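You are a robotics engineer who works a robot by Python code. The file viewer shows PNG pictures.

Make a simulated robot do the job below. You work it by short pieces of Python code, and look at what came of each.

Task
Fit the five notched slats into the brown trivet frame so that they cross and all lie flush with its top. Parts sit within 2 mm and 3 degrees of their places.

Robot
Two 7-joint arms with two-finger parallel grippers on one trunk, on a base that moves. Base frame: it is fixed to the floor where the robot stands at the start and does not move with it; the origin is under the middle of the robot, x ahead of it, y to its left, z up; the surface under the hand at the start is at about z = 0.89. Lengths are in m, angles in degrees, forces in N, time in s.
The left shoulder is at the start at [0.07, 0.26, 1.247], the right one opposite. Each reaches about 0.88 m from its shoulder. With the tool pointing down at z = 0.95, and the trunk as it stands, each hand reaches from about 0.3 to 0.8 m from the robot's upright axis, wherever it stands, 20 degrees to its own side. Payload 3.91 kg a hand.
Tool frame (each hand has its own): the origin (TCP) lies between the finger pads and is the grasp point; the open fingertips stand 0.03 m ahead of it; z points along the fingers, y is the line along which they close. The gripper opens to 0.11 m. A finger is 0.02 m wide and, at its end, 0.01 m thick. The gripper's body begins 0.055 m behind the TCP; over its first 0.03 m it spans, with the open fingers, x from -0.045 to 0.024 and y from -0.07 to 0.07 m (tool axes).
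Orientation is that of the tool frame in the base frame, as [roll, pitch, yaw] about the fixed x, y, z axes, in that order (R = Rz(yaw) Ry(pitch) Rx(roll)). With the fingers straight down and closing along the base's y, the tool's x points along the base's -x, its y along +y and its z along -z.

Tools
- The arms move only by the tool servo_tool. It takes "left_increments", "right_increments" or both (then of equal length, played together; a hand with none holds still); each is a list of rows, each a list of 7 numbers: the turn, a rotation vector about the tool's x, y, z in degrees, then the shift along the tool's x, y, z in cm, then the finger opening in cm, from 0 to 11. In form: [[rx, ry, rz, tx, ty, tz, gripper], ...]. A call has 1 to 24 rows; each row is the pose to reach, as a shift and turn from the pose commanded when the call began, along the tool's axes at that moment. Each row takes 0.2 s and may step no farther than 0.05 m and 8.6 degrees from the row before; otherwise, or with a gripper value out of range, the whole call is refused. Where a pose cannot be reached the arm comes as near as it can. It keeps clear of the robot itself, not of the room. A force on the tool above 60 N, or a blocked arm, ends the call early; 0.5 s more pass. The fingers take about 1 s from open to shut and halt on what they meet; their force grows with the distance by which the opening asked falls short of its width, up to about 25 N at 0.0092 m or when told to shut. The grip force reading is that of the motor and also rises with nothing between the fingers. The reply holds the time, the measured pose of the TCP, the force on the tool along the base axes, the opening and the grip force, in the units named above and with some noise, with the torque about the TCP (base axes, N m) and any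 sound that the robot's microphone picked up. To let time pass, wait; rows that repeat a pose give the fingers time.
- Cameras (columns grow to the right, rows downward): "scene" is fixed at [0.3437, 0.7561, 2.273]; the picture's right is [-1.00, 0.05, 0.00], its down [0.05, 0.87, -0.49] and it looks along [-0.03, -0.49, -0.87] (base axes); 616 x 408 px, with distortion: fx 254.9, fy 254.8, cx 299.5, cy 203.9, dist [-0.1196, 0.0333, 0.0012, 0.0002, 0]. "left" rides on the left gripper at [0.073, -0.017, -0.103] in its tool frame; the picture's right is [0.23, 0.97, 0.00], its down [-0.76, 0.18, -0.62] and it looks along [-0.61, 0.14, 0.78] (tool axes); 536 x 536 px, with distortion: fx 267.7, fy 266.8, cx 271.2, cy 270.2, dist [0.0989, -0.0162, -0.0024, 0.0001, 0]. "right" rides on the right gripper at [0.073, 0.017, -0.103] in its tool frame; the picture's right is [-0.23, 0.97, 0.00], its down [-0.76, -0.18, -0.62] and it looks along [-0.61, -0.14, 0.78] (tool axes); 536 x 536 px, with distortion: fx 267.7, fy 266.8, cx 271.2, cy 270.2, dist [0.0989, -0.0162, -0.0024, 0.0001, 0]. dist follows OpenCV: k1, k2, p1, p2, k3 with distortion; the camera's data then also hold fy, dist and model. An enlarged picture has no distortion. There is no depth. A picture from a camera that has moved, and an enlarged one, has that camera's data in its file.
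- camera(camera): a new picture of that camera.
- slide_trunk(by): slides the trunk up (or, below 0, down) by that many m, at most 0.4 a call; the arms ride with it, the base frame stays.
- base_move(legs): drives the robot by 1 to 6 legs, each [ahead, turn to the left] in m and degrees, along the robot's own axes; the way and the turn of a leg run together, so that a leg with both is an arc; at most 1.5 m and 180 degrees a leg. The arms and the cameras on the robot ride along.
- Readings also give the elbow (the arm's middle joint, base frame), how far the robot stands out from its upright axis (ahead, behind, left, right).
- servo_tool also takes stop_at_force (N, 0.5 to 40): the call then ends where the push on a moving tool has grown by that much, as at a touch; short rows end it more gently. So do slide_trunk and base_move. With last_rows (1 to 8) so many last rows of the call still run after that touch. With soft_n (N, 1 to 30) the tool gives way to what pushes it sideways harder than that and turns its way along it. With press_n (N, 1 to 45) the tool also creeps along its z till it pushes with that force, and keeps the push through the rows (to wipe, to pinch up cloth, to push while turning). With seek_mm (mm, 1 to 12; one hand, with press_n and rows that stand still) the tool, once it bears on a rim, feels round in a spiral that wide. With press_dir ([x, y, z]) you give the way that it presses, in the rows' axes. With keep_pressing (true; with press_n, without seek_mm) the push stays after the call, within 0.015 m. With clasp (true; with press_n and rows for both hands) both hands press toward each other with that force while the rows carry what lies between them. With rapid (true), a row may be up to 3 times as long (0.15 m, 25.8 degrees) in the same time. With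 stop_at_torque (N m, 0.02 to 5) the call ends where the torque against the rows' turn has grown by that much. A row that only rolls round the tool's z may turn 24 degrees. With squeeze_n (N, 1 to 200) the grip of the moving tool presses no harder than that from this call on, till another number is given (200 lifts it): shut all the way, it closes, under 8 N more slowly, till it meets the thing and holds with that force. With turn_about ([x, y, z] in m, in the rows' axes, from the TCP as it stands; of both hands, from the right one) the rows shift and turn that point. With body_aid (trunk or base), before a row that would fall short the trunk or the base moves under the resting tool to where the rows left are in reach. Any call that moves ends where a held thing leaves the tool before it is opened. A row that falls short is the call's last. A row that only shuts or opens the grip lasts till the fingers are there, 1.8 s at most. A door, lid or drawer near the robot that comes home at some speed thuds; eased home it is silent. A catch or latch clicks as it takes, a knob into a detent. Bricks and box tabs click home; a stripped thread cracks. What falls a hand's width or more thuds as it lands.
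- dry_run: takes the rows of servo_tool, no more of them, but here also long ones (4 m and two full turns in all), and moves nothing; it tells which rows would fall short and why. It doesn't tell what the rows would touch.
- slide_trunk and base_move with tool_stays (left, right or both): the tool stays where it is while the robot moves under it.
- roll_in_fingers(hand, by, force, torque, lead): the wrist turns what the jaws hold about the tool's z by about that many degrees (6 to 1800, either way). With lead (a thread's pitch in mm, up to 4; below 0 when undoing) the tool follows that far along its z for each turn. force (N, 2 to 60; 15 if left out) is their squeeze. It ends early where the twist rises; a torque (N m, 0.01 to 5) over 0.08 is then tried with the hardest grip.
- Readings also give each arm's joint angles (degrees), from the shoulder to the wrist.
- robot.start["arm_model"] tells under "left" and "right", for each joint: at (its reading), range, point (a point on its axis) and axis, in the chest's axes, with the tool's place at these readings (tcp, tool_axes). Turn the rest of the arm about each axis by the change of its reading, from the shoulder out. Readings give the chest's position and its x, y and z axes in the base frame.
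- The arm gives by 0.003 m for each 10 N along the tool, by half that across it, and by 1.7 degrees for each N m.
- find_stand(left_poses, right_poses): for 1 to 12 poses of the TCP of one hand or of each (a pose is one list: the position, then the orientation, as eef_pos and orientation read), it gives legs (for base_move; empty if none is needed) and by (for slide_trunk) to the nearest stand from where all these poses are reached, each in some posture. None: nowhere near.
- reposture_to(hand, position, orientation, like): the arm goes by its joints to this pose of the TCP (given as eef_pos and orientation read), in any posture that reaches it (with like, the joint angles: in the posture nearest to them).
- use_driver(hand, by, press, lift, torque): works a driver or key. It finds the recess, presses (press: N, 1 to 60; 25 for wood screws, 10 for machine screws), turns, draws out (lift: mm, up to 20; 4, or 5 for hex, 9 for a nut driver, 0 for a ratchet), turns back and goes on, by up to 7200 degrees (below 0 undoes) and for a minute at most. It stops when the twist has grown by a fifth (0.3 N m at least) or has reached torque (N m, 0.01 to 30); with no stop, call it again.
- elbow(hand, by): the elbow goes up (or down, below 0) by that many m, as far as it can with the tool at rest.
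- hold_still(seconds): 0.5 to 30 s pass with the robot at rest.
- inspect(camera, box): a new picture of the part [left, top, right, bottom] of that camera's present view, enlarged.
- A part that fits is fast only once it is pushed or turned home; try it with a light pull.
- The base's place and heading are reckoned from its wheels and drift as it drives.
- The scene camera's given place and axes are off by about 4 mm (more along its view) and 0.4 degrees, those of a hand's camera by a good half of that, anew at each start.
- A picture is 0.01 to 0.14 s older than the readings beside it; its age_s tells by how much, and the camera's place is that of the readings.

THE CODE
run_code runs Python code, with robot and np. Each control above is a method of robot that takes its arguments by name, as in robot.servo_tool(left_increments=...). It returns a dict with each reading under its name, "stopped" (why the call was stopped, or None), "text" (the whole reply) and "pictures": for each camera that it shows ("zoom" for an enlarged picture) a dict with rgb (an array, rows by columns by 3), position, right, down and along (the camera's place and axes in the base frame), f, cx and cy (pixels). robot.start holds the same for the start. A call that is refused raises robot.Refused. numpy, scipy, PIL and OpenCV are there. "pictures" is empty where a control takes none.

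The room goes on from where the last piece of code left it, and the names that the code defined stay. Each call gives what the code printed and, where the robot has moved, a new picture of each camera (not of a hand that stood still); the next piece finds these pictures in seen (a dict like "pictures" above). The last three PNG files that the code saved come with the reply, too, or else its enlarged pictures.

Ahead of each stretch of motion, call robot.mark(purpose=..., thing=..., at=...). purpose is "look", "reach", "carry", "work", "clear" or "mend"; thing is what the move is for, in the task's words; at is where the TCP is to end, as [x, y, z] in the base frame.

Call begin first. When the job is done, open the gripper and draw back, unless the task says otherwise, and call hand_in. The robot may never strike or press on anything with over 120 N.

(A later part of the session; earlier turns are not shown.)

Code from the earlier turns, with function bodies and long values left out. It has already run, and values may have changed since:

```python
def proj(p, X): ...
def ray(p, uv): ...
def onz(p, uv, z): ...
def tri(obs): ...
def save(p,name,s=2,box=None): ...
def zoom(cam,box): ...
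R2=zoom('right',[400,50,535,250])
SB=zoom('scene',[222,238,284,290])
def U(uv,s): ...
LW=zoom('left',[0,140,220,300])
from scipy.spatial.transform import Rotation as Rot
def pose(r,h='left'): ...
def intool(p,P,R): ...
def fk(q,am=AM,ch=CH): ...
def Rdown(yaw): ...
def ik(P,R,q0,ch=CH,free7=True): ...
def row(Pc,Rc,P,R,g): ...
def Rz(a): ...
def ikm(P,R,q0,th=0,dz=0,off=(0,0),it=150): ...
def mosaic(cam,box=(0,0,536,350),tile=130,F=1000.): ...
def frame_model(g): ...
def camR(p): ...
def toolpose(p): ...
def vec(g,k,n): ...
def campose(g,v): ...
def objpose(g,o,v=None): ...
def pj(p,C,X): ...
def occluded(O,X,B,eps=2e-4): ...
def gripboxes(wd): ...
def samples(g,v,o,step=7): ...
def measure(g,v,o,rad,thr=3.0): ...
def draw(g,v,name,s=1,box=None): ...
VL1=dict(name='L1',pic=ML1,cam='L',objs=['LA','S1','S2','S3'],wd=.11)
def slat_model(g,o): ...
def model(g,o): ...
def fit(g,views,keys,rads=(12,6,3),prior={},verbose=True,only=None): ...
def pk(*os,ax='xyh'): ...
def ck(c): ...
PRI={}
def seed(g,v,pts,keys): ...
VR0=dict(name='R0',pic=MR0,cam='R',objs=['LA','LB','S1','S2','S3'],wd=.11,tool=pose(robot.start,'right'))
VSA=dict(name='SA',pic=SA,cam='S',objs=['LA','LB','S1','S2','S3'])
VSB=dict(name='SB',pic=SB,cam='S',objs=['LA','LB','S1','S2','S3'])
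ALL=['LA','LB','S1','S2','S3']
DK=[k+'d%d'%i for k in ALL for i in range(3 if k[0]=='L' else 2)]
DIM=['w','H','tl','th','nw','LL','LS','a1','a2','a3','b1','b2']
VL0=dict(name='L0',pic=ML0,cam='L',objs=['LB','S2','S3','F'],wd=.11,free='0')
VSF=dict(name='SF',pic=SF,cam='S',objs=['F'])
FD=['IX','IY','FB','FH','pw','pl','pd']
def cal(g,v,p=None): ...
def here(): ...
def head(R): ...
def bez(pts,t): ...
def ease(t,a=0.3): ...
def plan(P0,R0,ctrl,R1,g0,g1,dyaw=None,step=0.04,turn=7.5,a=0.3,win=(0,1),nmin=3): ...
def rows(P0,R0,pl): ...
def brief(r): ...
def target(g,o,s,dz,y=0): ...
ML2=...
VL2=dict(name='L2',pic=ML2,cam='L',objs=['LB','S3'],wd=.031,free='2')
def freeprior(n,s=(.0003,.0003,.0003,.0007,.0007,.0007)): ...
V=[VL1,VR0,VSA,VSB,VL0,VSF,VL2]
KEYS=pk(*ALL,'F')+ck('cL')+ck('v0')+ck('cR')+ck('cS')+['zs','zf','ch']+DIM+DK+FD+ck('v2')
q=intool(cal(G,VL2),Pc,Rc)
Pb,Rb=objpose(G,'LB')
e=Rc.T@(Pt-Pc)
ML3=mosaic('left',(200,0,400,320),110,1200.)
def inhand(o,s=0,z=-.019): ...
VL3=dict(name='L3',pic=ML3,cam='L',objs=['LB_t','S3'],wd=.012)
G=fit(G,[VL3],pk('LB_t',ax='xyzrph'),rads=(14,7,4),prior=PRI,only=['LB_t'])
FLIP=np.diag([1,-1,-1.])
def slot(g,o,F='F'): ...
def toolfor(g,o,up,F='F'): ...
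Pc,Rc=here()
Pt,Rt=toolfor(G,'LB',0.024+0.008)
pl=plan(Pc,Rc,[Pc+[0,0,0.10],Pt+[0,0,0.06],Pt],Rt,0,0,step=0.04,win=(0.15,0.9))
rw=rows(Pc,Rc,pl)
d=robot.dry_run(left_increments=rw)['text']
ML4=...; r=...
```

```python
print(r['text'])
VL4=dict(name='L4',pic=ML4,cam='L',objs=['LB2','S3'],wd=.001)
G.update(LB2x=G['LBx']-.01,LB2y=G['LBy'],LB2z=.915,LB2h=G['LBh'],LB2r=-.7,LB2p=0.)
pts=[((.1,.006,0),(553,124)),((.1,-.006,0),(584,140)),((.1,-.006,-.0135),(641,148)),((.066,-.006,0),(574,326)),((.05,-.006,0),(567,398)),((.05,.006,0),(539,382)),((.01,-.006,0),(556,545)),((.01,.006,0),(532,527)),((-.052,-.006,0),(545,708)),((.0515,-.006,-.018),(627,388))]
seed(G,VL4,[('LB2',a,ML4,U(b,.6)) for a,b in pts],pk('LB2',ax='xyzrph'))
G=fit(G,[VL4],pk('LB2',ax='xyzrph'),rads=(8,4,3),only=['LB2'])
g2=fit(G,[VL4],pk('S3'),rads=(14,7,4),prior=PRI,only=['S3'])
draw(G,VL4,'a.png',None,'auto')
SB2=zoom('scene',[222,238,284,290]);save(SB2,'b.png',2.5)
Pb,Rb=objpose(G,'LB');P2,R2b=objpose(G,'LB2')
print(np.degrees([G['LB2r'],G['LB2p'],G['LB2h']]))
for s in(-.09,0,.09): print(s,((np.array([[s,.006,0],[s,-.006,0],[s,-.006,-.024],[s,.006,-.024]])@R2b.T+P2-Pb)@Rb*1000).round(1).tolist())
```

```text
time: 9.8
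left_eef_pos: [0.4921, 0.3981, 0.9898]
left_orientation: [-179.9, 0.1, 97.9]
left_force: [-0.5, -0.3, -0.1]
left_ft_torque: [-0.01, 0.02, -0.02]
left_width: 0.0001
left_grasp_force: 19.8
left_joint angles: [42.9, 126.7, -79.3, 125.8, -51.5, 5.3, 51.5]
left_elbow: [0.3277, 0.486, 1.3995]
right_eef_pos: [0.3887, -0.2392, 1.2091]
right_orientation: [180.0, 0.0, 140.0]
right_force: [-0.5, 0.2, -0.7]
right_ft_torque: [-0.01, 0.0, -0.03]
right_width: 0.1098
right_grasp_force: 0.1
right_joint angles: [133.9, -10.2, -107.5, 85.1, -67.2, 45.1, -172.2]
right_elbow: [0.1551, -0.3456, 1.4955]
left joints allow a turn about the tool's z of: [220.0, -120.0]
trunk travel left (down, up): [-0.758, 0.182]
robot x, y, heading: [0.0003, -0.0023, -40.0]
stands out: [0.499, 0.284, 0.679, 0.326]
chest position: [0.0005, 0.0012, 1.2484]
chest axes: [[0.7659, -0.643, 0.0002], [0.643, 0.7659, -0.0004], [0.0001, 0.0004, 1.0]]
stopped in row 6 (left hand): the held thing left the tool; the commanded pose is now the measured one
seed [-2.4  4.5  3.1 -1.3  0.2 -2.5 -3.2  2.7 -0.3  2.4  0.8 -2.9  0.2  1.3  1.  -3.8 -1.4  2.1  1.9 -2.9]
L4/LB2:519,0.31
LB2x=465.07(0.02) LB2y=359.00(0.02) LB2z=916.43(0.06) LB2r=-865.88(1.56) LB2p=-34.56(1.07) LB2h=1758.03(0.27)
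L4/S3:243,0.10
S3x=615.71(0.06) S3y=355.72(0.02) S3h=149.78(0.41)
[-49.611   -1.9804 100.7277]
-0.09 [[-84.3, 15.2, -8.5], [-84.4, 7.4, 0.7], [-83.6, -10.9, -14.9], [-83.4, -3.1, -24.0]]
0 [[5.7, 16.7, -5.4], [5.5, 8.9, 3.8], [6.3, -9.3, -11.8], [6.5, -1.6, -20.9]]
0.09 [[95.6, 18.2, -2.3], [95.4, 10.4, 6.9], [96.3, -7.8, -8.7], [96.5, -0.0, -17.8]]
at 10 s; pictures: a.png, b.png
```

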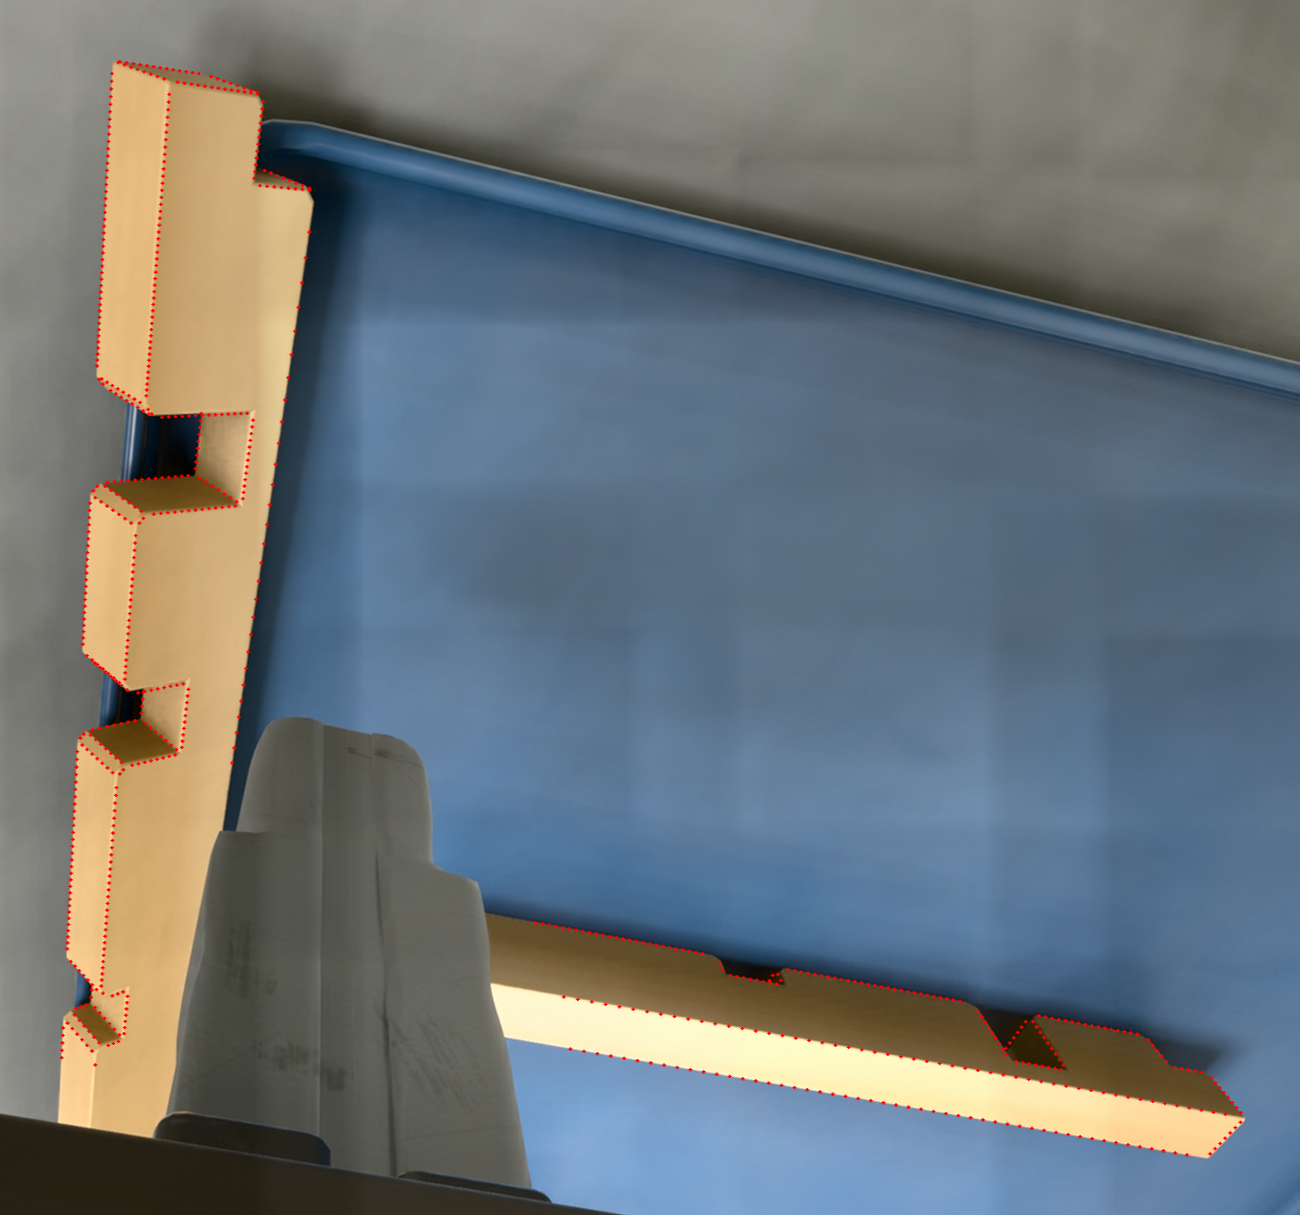

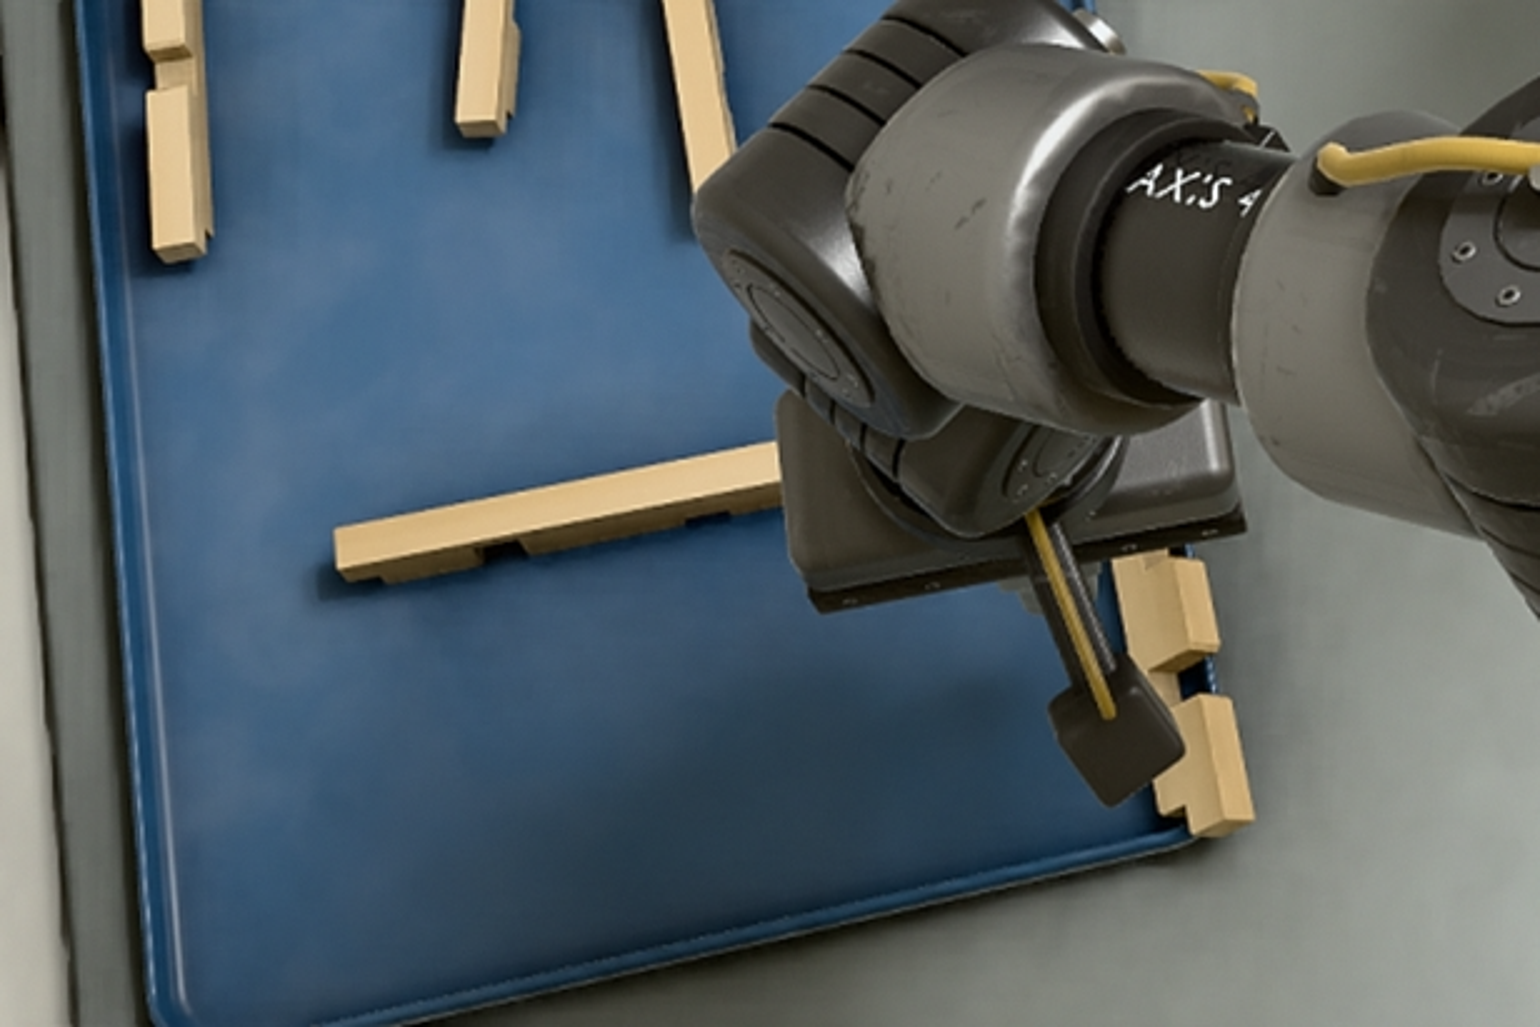

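```python
Pc,Rc=here()
Rup=Rz(np.degrees(G['LB2h']));A=P2+R2b@[0,.006,0]
OP=0.034
Pt=A+Rup@[0,0.003-OP/2,0.03+0.018];Rt=Rup@FLIP
pl=plan(Pc,Rc,[Pt+[0,0,0.02],Pt],Rt,OP*100,OP*100,step=0.016)
robot.mark(purpose='mend',thing='first long notched slat, leaning on the tray rim',at=Pt.tolist())
r=robot.servo_tool(left_increments=rows(Pc,Rc,pl));brief(r)
ML5=mosaic('left',(200,0,400,320),110,1200.)
VL5=dict(name='L5',pic=ML5,cam='L',objs=['LB2','S3'],wd=OP)
G=fit(G,[VL5],pk('LB2',ax='xyz'),rads=(20,10),only=['LB2'])
G=fit(G,[VL5],pk('LB2',ax='xyzrph'),rads=(8,4,3),only=['LB2'])
draw(G,VL5,'a.png',.8)
Pc,Rc=here();P2,R2b=objpose(G,'LB2');print('A in tool',Rc.T@(P2+R2b@[0,.006,0]-Pc),'C',Rc.T@(P2+R2b@[0,-.006,-.024]-Pc))
```

```text
t 11.2 stopped None | pos [0.4763, 0.3619, 0.9596] [-179.8, 0.0, 100.5] cam-based [0.476  0.3605 0.9593] [-179.82    0.04  100.46] 
 F [0.5, 0.8, 0.5] T [0.03, -0.02, 0.03] w 0.0338 0.1 q [42.8, 122.1, -81.8, 132.0, -49.8, -3.2, 61.2] chest z 1.2484
  >> left joints allow a turn about the tool's z of: [230.0, -110.0]
L5/LB2:605,0.51
LB2x=465.43(0.01) LB2y=358.72(0.01) LB2z=915.39(0.04)
L5/LB2:599,0.21
LB2x=465.47(0.01) LB2y=358.60(0.01) LB2z=914.97(0.05) LB2r=-873.99(1.09) LB2p=-27.88(0.73) LB2h=1757.85(0.18)
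A in tool [ 0.0002 -0.0144  0.049 ] C [0.0005 0.0117 0.0551]
at 11 s; pictures: scene, left, a.png
```

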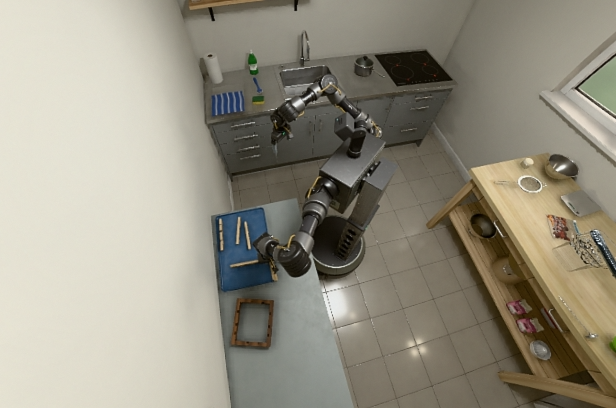

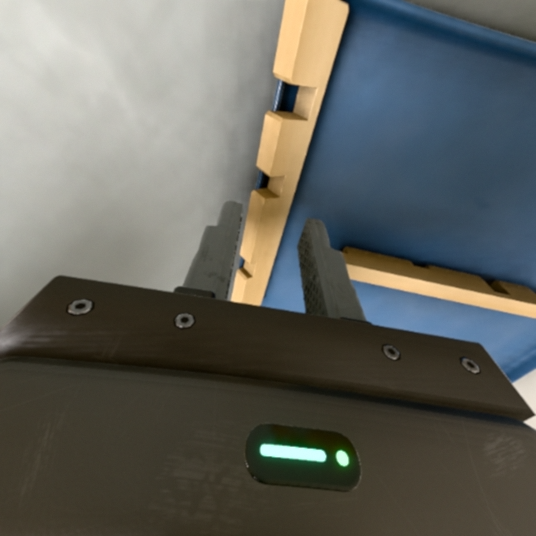

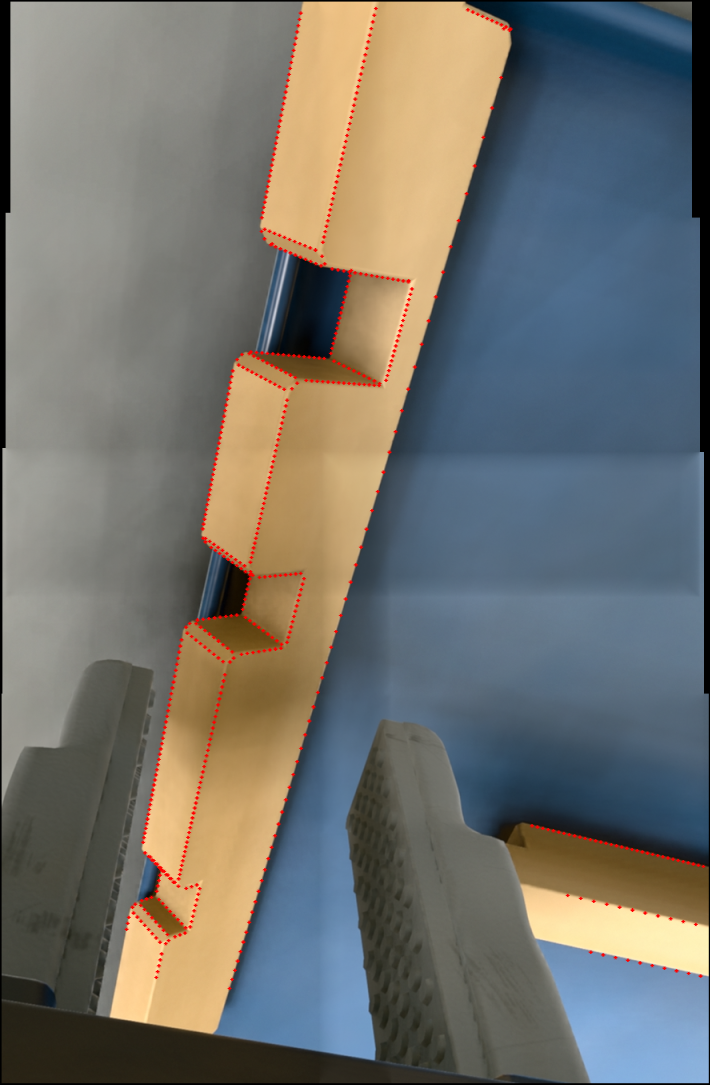

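```python
path=[(0,4),(0,12),(0,19),(0.3,22.5),(1.2,23),(2.6,22.8),(3.8,21.5),(5,20.2),(6.4,19.1),(7.8,18.2),(9.3,17.3),(10.8,16.6)]
robot.mark(purpose='mend',thing='first long notched slat, to stand it upright',at=(Pc+Rc@[0,.0108,.0166]).tolist())
r=robot.servo_tool(left_increments=[[0,0,0,0,y/10,z/10,OP*100] for y,z in path],stop_at_force=5);brief(r)
ML6=mosaic('left',(200,0,400,320),110,1200.);save(ML6,'a.png',.8)
SB2=zoom('scene',[232,238,294,290]);save(SB2,'b.png',2)
```

```text
t 14.2 stopped None | pos [0.4867, 0.3648, 0.9418] [-179.9, 0.0, 100.5] cam-based [0.4863 0.364  0.9422] [-179.86    0.12  100.56] 
 F [0.0, 0.3, 0.2] T [0.03, 0.01, -0.01] w 0.0338 0.1 q [42.7, 119.3, -83.9, 128.9, -48.2, -4.2, 59.8] chest z 1.2484
  >> left joints allow a turn about the tool's z of: [230.0, -110.0]
at 14 s; pictures: scene, left, a.png, b.png
```

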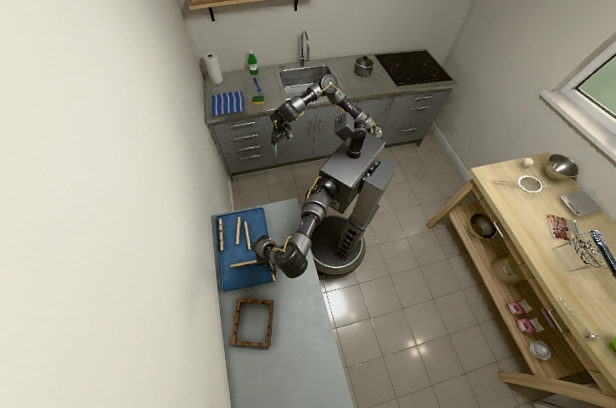

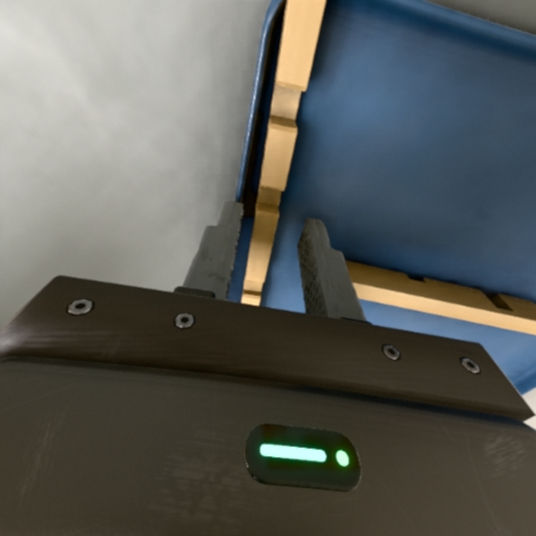

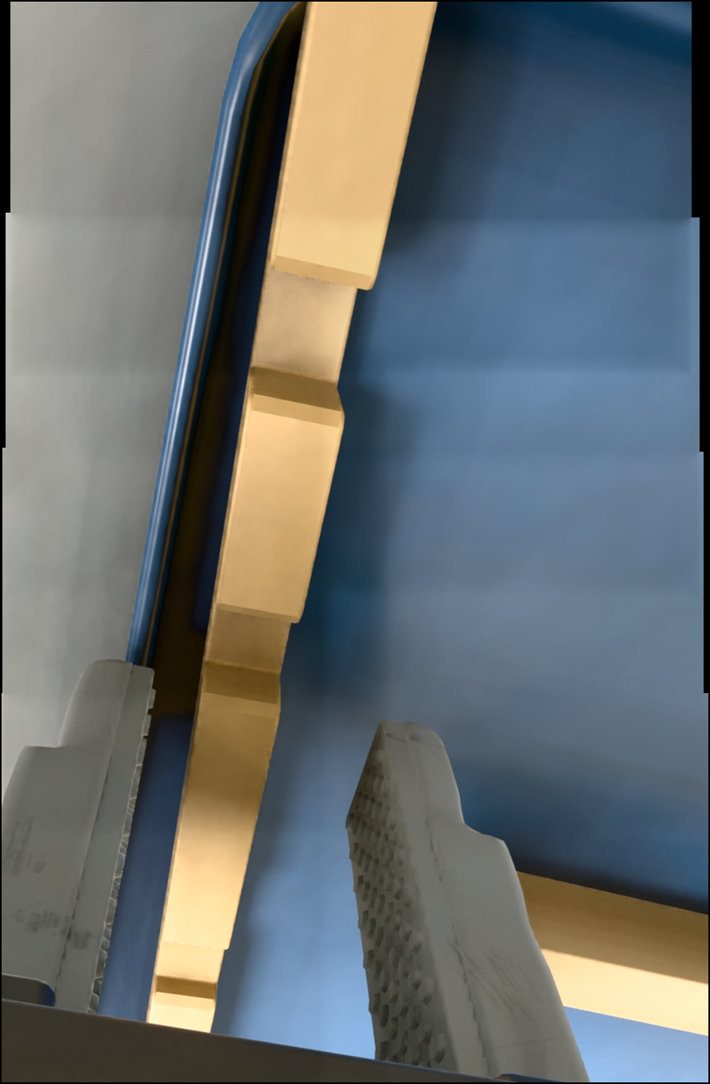

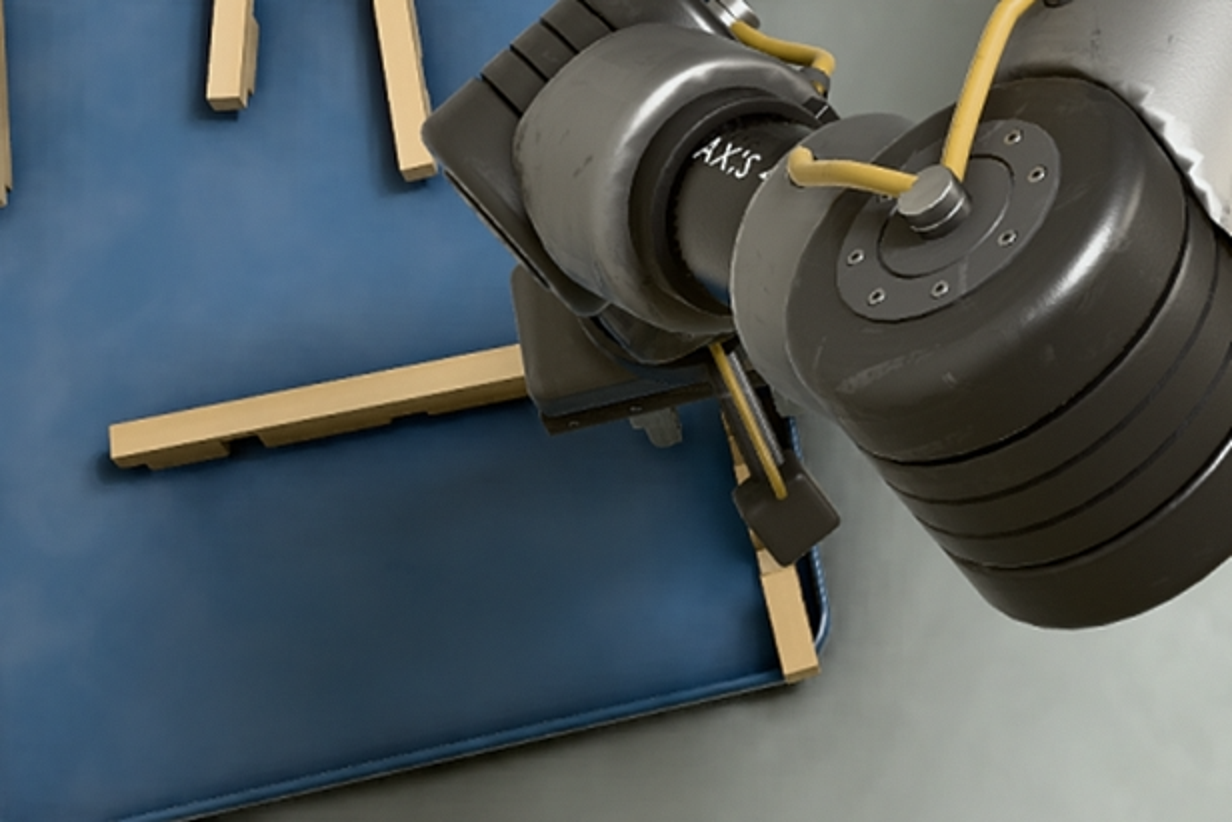

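```python
VL6=dict(name='L6',pic=ML6,cam='L',objs=['LB3','S3'],wd=OP)
G.update(LB3x=G['LBx']+.004,LB3y=G['LBy']+.006,LB3z=.918,LB3h=G['LBh']+.06,LB3r=0.,LB3p=0.)
pts=[((.066,.006,0),(274,256)),((.066,-.006,0),(378,277)),((.05,.006,0),(251,409)),((.05,-.006,0),(343,427)),((.026,.006,0),(218,603)),((.026,-.006,0),(303,619)),((.01,-.006,0),(279,717)),((-.052,.006,0),(157,996)),((-.052,-.006,0),(215,1003))]
PRI['LB3r']=(0,.005)
seed(G,VL6,[('LB3',a,ML6,U(b,.8)) for a,b in pts],pk('LB3',ax='xyzph'))
G=fit(G,[VL6],pk('LB3',ax='xyzrph'),rads=(8,4,3),only=['LB3'],prior=PRI)
draw(G,VL6,'a.png',.8)
P3,R3=objpose(G,'LB3');Pc,Rc=here()
print(np.degrees([G['LB3r'],G['LB3p'],G['LB3h']]),'in tool',Rc.T@(P3-Pc))
print('rim inner edge in slat frame',(onz(cal(G,VL6),U([(153,650),(187,400),(216,200)],.8),.905)-P3)@R3)
print('rim outer',(onz(cal(G,VL6),U([(128,650),(165,400),(199,200)],.8),.905)-P3)@R3)
q=intool(cal(G,VL6),Pc,Rc)
def onx(p,uv,x):
    d=ray(p,uv);return p['position']+d*((x-p['position'][0])/d[:,0])[:,None]
print('finger profile',onx(q,U([(153,669),(85,668),(70,700),(61,747),(22,748),(10,790)],.8),.0105))
FZ=zoom('left',[170,190,260,300]);save(FZ,'b.png',2)
```

```text
seed [-1.  -1.8  0.9  0.7 -3.6  2.6  2.1  4.2 -0.4 -3.2  0.6 -4.1  2.4  0.4 -3.5 -0.4  2.7  1.3]
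L6/LB3:582,0.15
LB3x=482.38(0.01) LB3y=362.97(0.02) LB3z=917.61(0.05) LB3r=1.64(0.71) LB3p=-8.27(0.92) LB3h=1804.54(0.17)
[  0.0937  -0.4738 103.3924] in tool [-0.0003 -0.004   0.0246]
rim inner edge in slat frame [[ 0.0117  0.0139 -0.0127]
 [ 0.0471  0.0135 -0.013 ]
 [ 0.0687  0.013  -0.0132]]
rim outer [[ 0.011   0.0177 -0.0127]
 [ 0.0465  0.0164 -0.013 ]
 [ 0.0684  0.015  -0.0132]]
finger profile [[ 0.0105 -0.018   0.0314]
 [ 0.0105 -0.0276  0.0269]
 [ 0.0105 -0.0281  0.0164]
 [ 0.0105 -0.0273  0.0038]
 [ 0.0105 -0.0318  0.0017]
 [ 0.0105 -0.0313 -0.008 ]]
at 14 s; pictures: a.png, b.png
```

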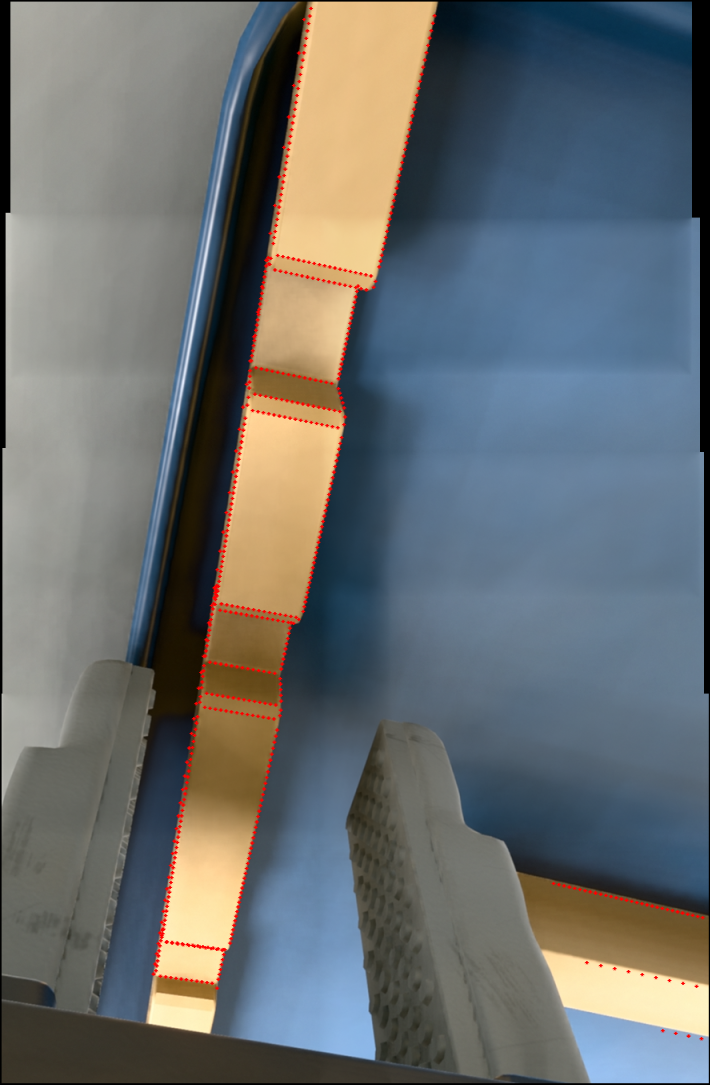

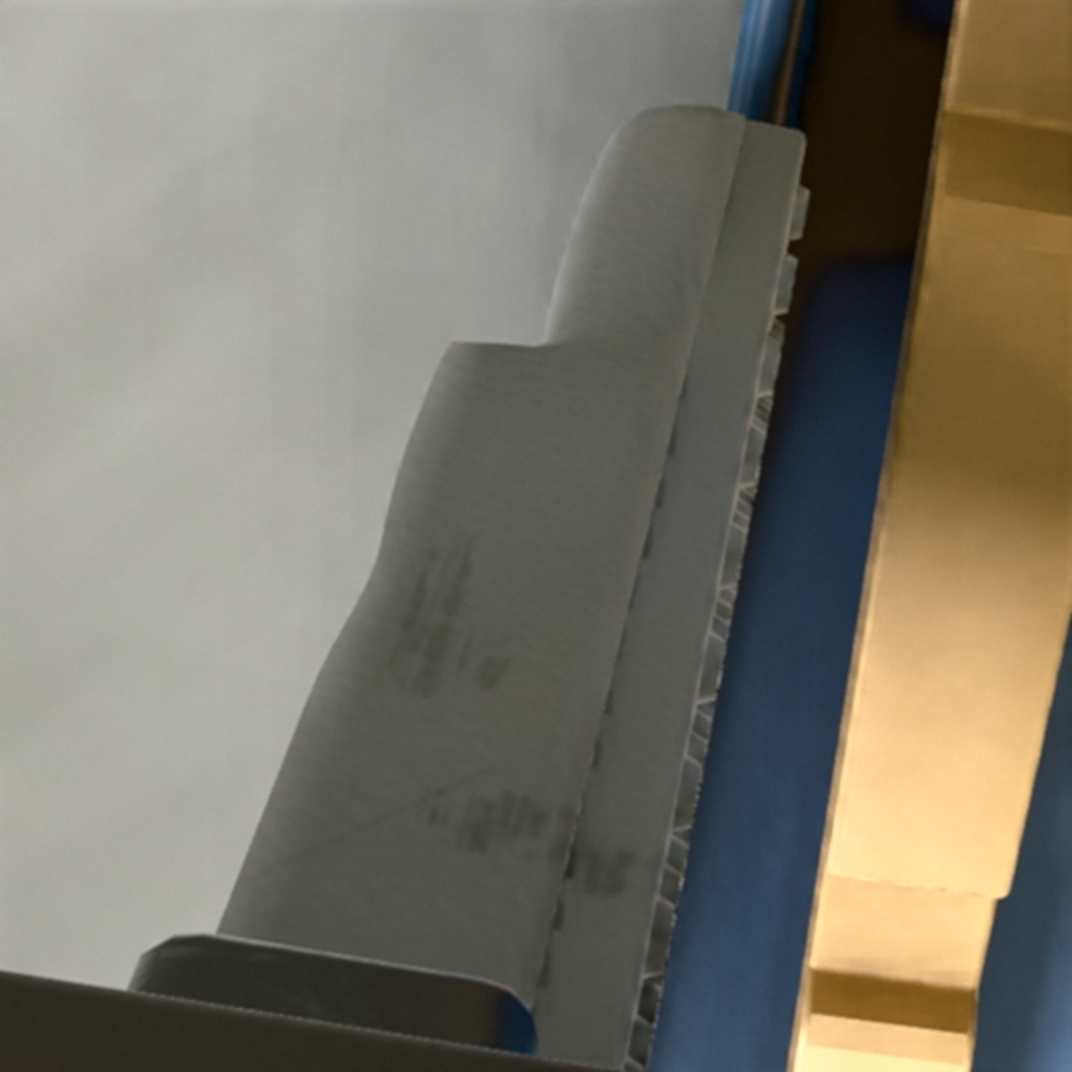

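```python
Pt=P3+[0,0,0.03-0.0095];Rt=Rz(np.degrees(G['LB3h']))@FLIP
pl=plan(Pc,Rc,[Pt],Rt,3.4,2.4)
rw=rows(Pc,Rc,pl);rw.append(rw[-1][:6]+[0.])
robot.mark(purpose='mend',thing='first long notched slat, to slide it off the rim',at=Pt.tolist())
r=robot.servo_tool(left_increments=rw);brief(r)
def held(o,n,box=(220,0,380,320),extra=[],rads=(14,7,4)):
    m=mosaic('left',box,110,1200.);v=dict(name=n,pic=m,cam='L',objs=[o+'_t']+extra,wd=.012)
    G.update(fit(G,[v],pk(o+'_t',ax='xyz'),rads=(25,14),prior=PRI,only=[o+'_t'],verbose=False))
    G.update(fit(G,[v],pk(o+'_t',ax='xyzrph'),rads=rads,prior=PRI,only=[o+'_t']));return v
v=held('LB','h1')
Pc,Rc=here()
Pt=Pc+Rc@[-.008,.013,0];Rt=Rdown(100.5)
robot.mark(purpose='mend',thing='first long notched slat, to slide it off the rim',at=Pt.tolist())
r=robot.servo_tool(left_increments=rows(Pc,Rc,plan(Pc,Rc,[Pt],Rt,0,0,step=.005)));brief(r)
v=held('LB','h2',box=(180,0,380,320));draw(G,v,'a.png',.8)
```

```text
t 15.8 stopped None | pos [0.4813, 0.3633, 0.9384] [-180.0, -0.5, 103.4] cam-based [0.4823 0.3617 0.9382] [-179.95   -0.48  103.42] 
 F [0.2, -0.3, -0.1] T [0.01, 0.01, 0.02] w 0.011 24.8 q [42.5, 118.9, -84.4, 129.6, -48.1, -5.6, 63.3] chest z 1.2484
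  >> left joints allow a turn about the tool's z of: [230.0, -100.0]
h1/LB_t:429,0.14
LB_tx=0.25(0.01) LB_ty=0.12(0.02) LB_tz=-21.24(0.05) LB_tr=-0.64(0.79) LB_tp=-0.89(1.52) LB_th=0.56(0.33)
t 17.3 stopped None | pos [0.4973, 0.358, 0.94] [-179.9, 0.3, 100.7] cam-based [0.4964 0.3573 0.9404] [179.92   0.35 100.71] 
 F [-0.3, 0.3, 0.1] T [0.0, -0.02, 0.03] w 0.0109 24.9 q [42.3, 117.7, -82.4, 127.6, -48.9, -3.9, 60.7] chest z 1.2484
  >> left joints allow a turn about the tool's z of: [230.0, -110.0]
h2/LB_t:432,0.15
LB_tx=0.22(0.01) LB_ty=0.09(0.02) LB_tz=-21.24(0.05) LB_tr=6.59(0.77) LB_tp=-5.97(1.53) LB_th=4.10(0.32)
at 17 s; pictures: scene, left, a.png
```

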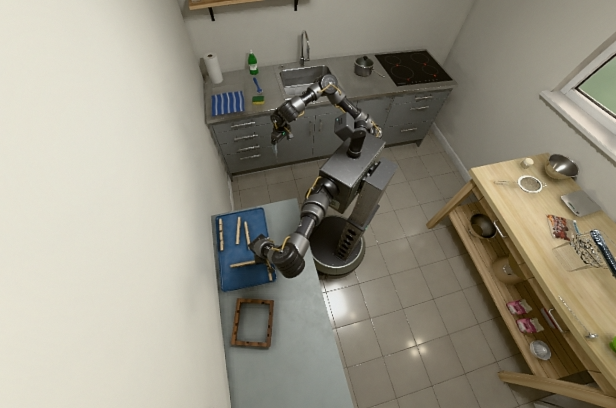

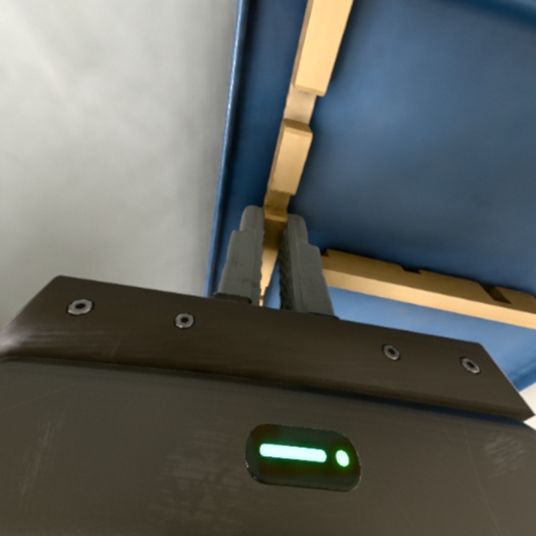

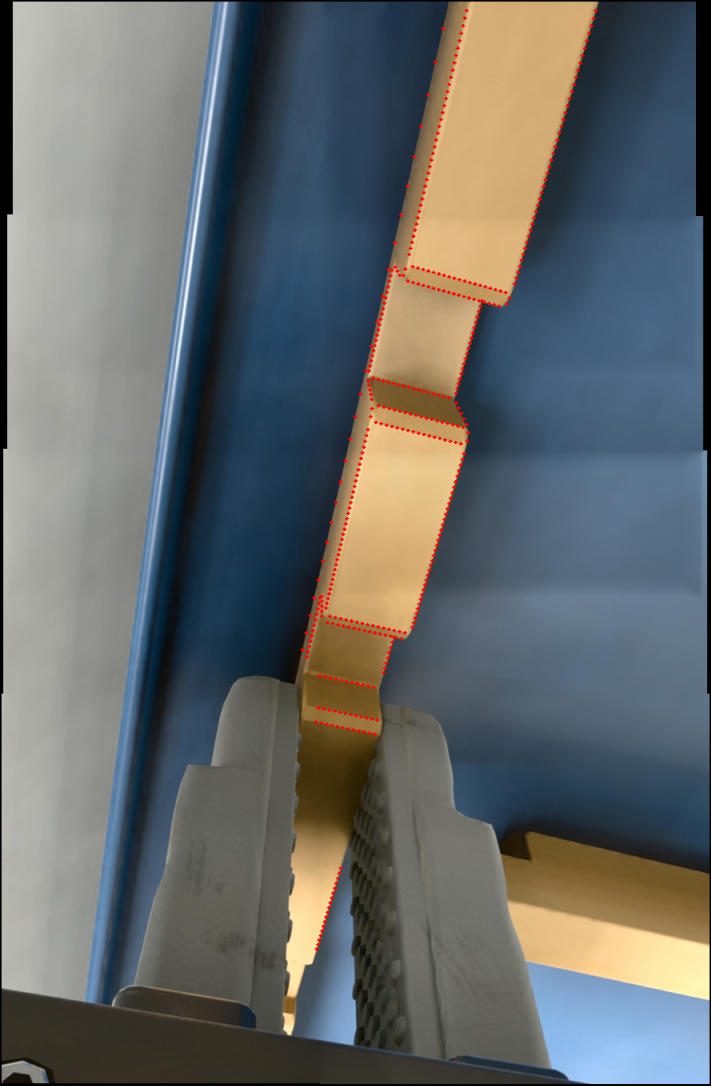

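```python
Pc,Rc=here()
robot.mark(purpose='mend',thing='first long notched slat, to grip it deeper',at=(Pc-[0,0,.012]).tolist())
rw=[[0,0,0,0,0,.1,0],[0,0,0,0,0,.17,0],[0,0,0,0,0,.17,2.1],[0,0,0,0,0,.45,2.1],[0,0,0,0,0,.95,2.1],[0,0,0,0,0,1.2,2.1],[0,0,0,0,0,1.2,0]]
r=robot.servo_tool(left_increments=rw);brief(r)
inhand('LB',0,-.011)
v=held('LB','h3',box=(180,0,380,320));draw(G,v,'a.png',.8)
```

```text
t 19.5 stopped None | pos [0.4958, 0.3594, 0.9266] [-179.9, 0.3, 100.8] cam-based [0.4964 0.3575 0.9271] [-179.93    0.37  100.8 ] 
 F [-0.5, -0.1, 0.7] T [0.0, 0.04, 0.05] w 0.011 25.3 q [42.3, 116.3, -84.5, 126.8, -47.2, -5.2, 60.2] chest z 1.2484
  >> left joints allow a turn about the tool's z of: [230.0, -110.0]
h3/LB_t:442,0.16
LB_tx=0.35(0.01) LB_ty=0.12(0.02) LB_tz=-10.41(0.05) LB_tr=1.92(0.72) LB_tp=-2.82(1.38) LB_th=4.08(0.32)
at 20 s; pictures: scene, left, a.png
```

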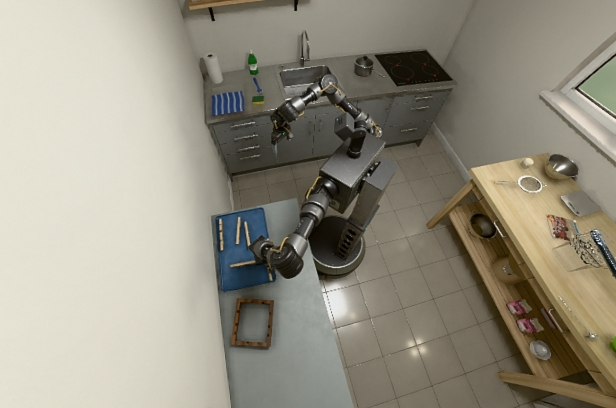

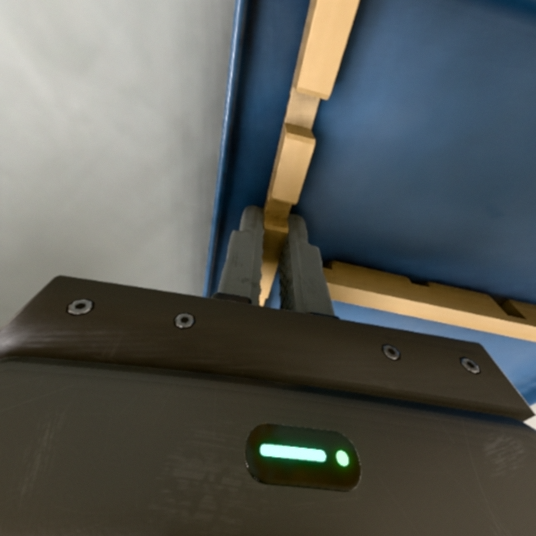

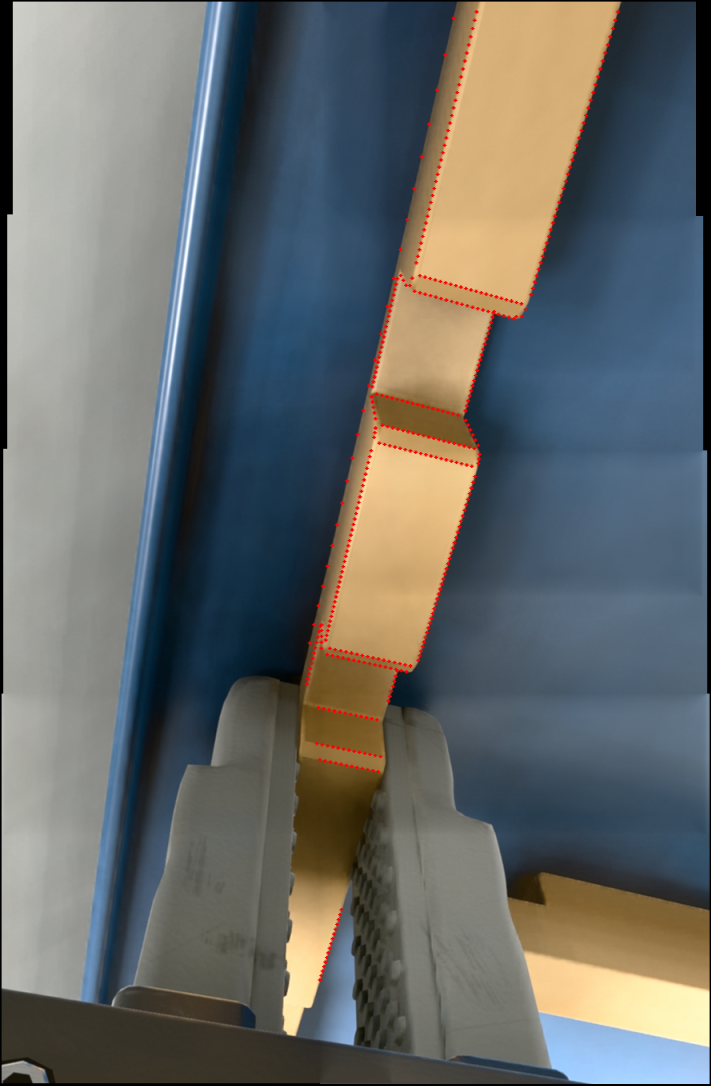

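```python
Pc,Rc=here()
Pt,Rt=toolfor(G,'LB',0.024+0.006)
pl=plan(Pc,Rc,[Pc+[0,0,0.07],Pc+[0,0.02,0.09],Pt+[0,0,0.05],Pt],Rt,0,0,step=0.038,win=(0.2,0.9))
rw=rows(Pc,Rc,pl);print(len(rw),Pt);print(np.array([x[0] for x in pl]).T)
d=robot.dry_run(left_increments=rw)['text'];print(d)
if d.startswith('every'):
    robot.mark(purpose='carry',thing='first long notched slat',at=Pt.tolist())
    r=robot.servo_tool(left_increments=rw);brief(r)
    ML7=mosaic('left',(0,0,536,340),110,1200.);save(ML7,'a.png',.6)
```

```text
21 [0.5846 0.6564 0.9615]
[[0.4964 0.4964 0.4965 0.4967 0.4972 0.4987 0.5015 0.506  0.512  0.5197 0.5286 0.5386 0.5492 0.5597 0.5694 0.5766 0.5811 0.5834 0.5844 0.5846 0.5846]
 [0.3576 0.3576 0.3579 0.359  0.3618 0.368  0.3793 0.3957 0.4173 0.4437 0.4741 0.5075 0.5423 0.5766 0.6079 0.6309 0.6452 0.6527 0.6556 0.6563 0.6564]
 [0.9286 0.933  0.94   0.9491 0.9596 0.9708 0.9814 0.9898 0.9961 1.0003 1.0024 1.0026 1.0007 0.9968 0.9908 0.9838 0.9769 0.9706 0.9657 0.9626 0.9615]]
every row is in reach
t 24.0 stopped None | pos [0.5848, 0.6573, 0.9606] [179.8, 0.2, 84.4] cam-based [0.5838 0.6561 0.9623] [179.66   0.06  84.22] 
 F [0.5, 0.8, -1.1] T [0.04, 0.02, 0.0] w 0.0109 25.0 q [36.9, 108.3, -100.8, 55.2, -38.0, 44.1, 1.9] chest z 1.2487
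  >> left joints allow a turn about the tool's z of: [270.0, -220.0]
at 24 s; pictures: scene, left, a.png
```

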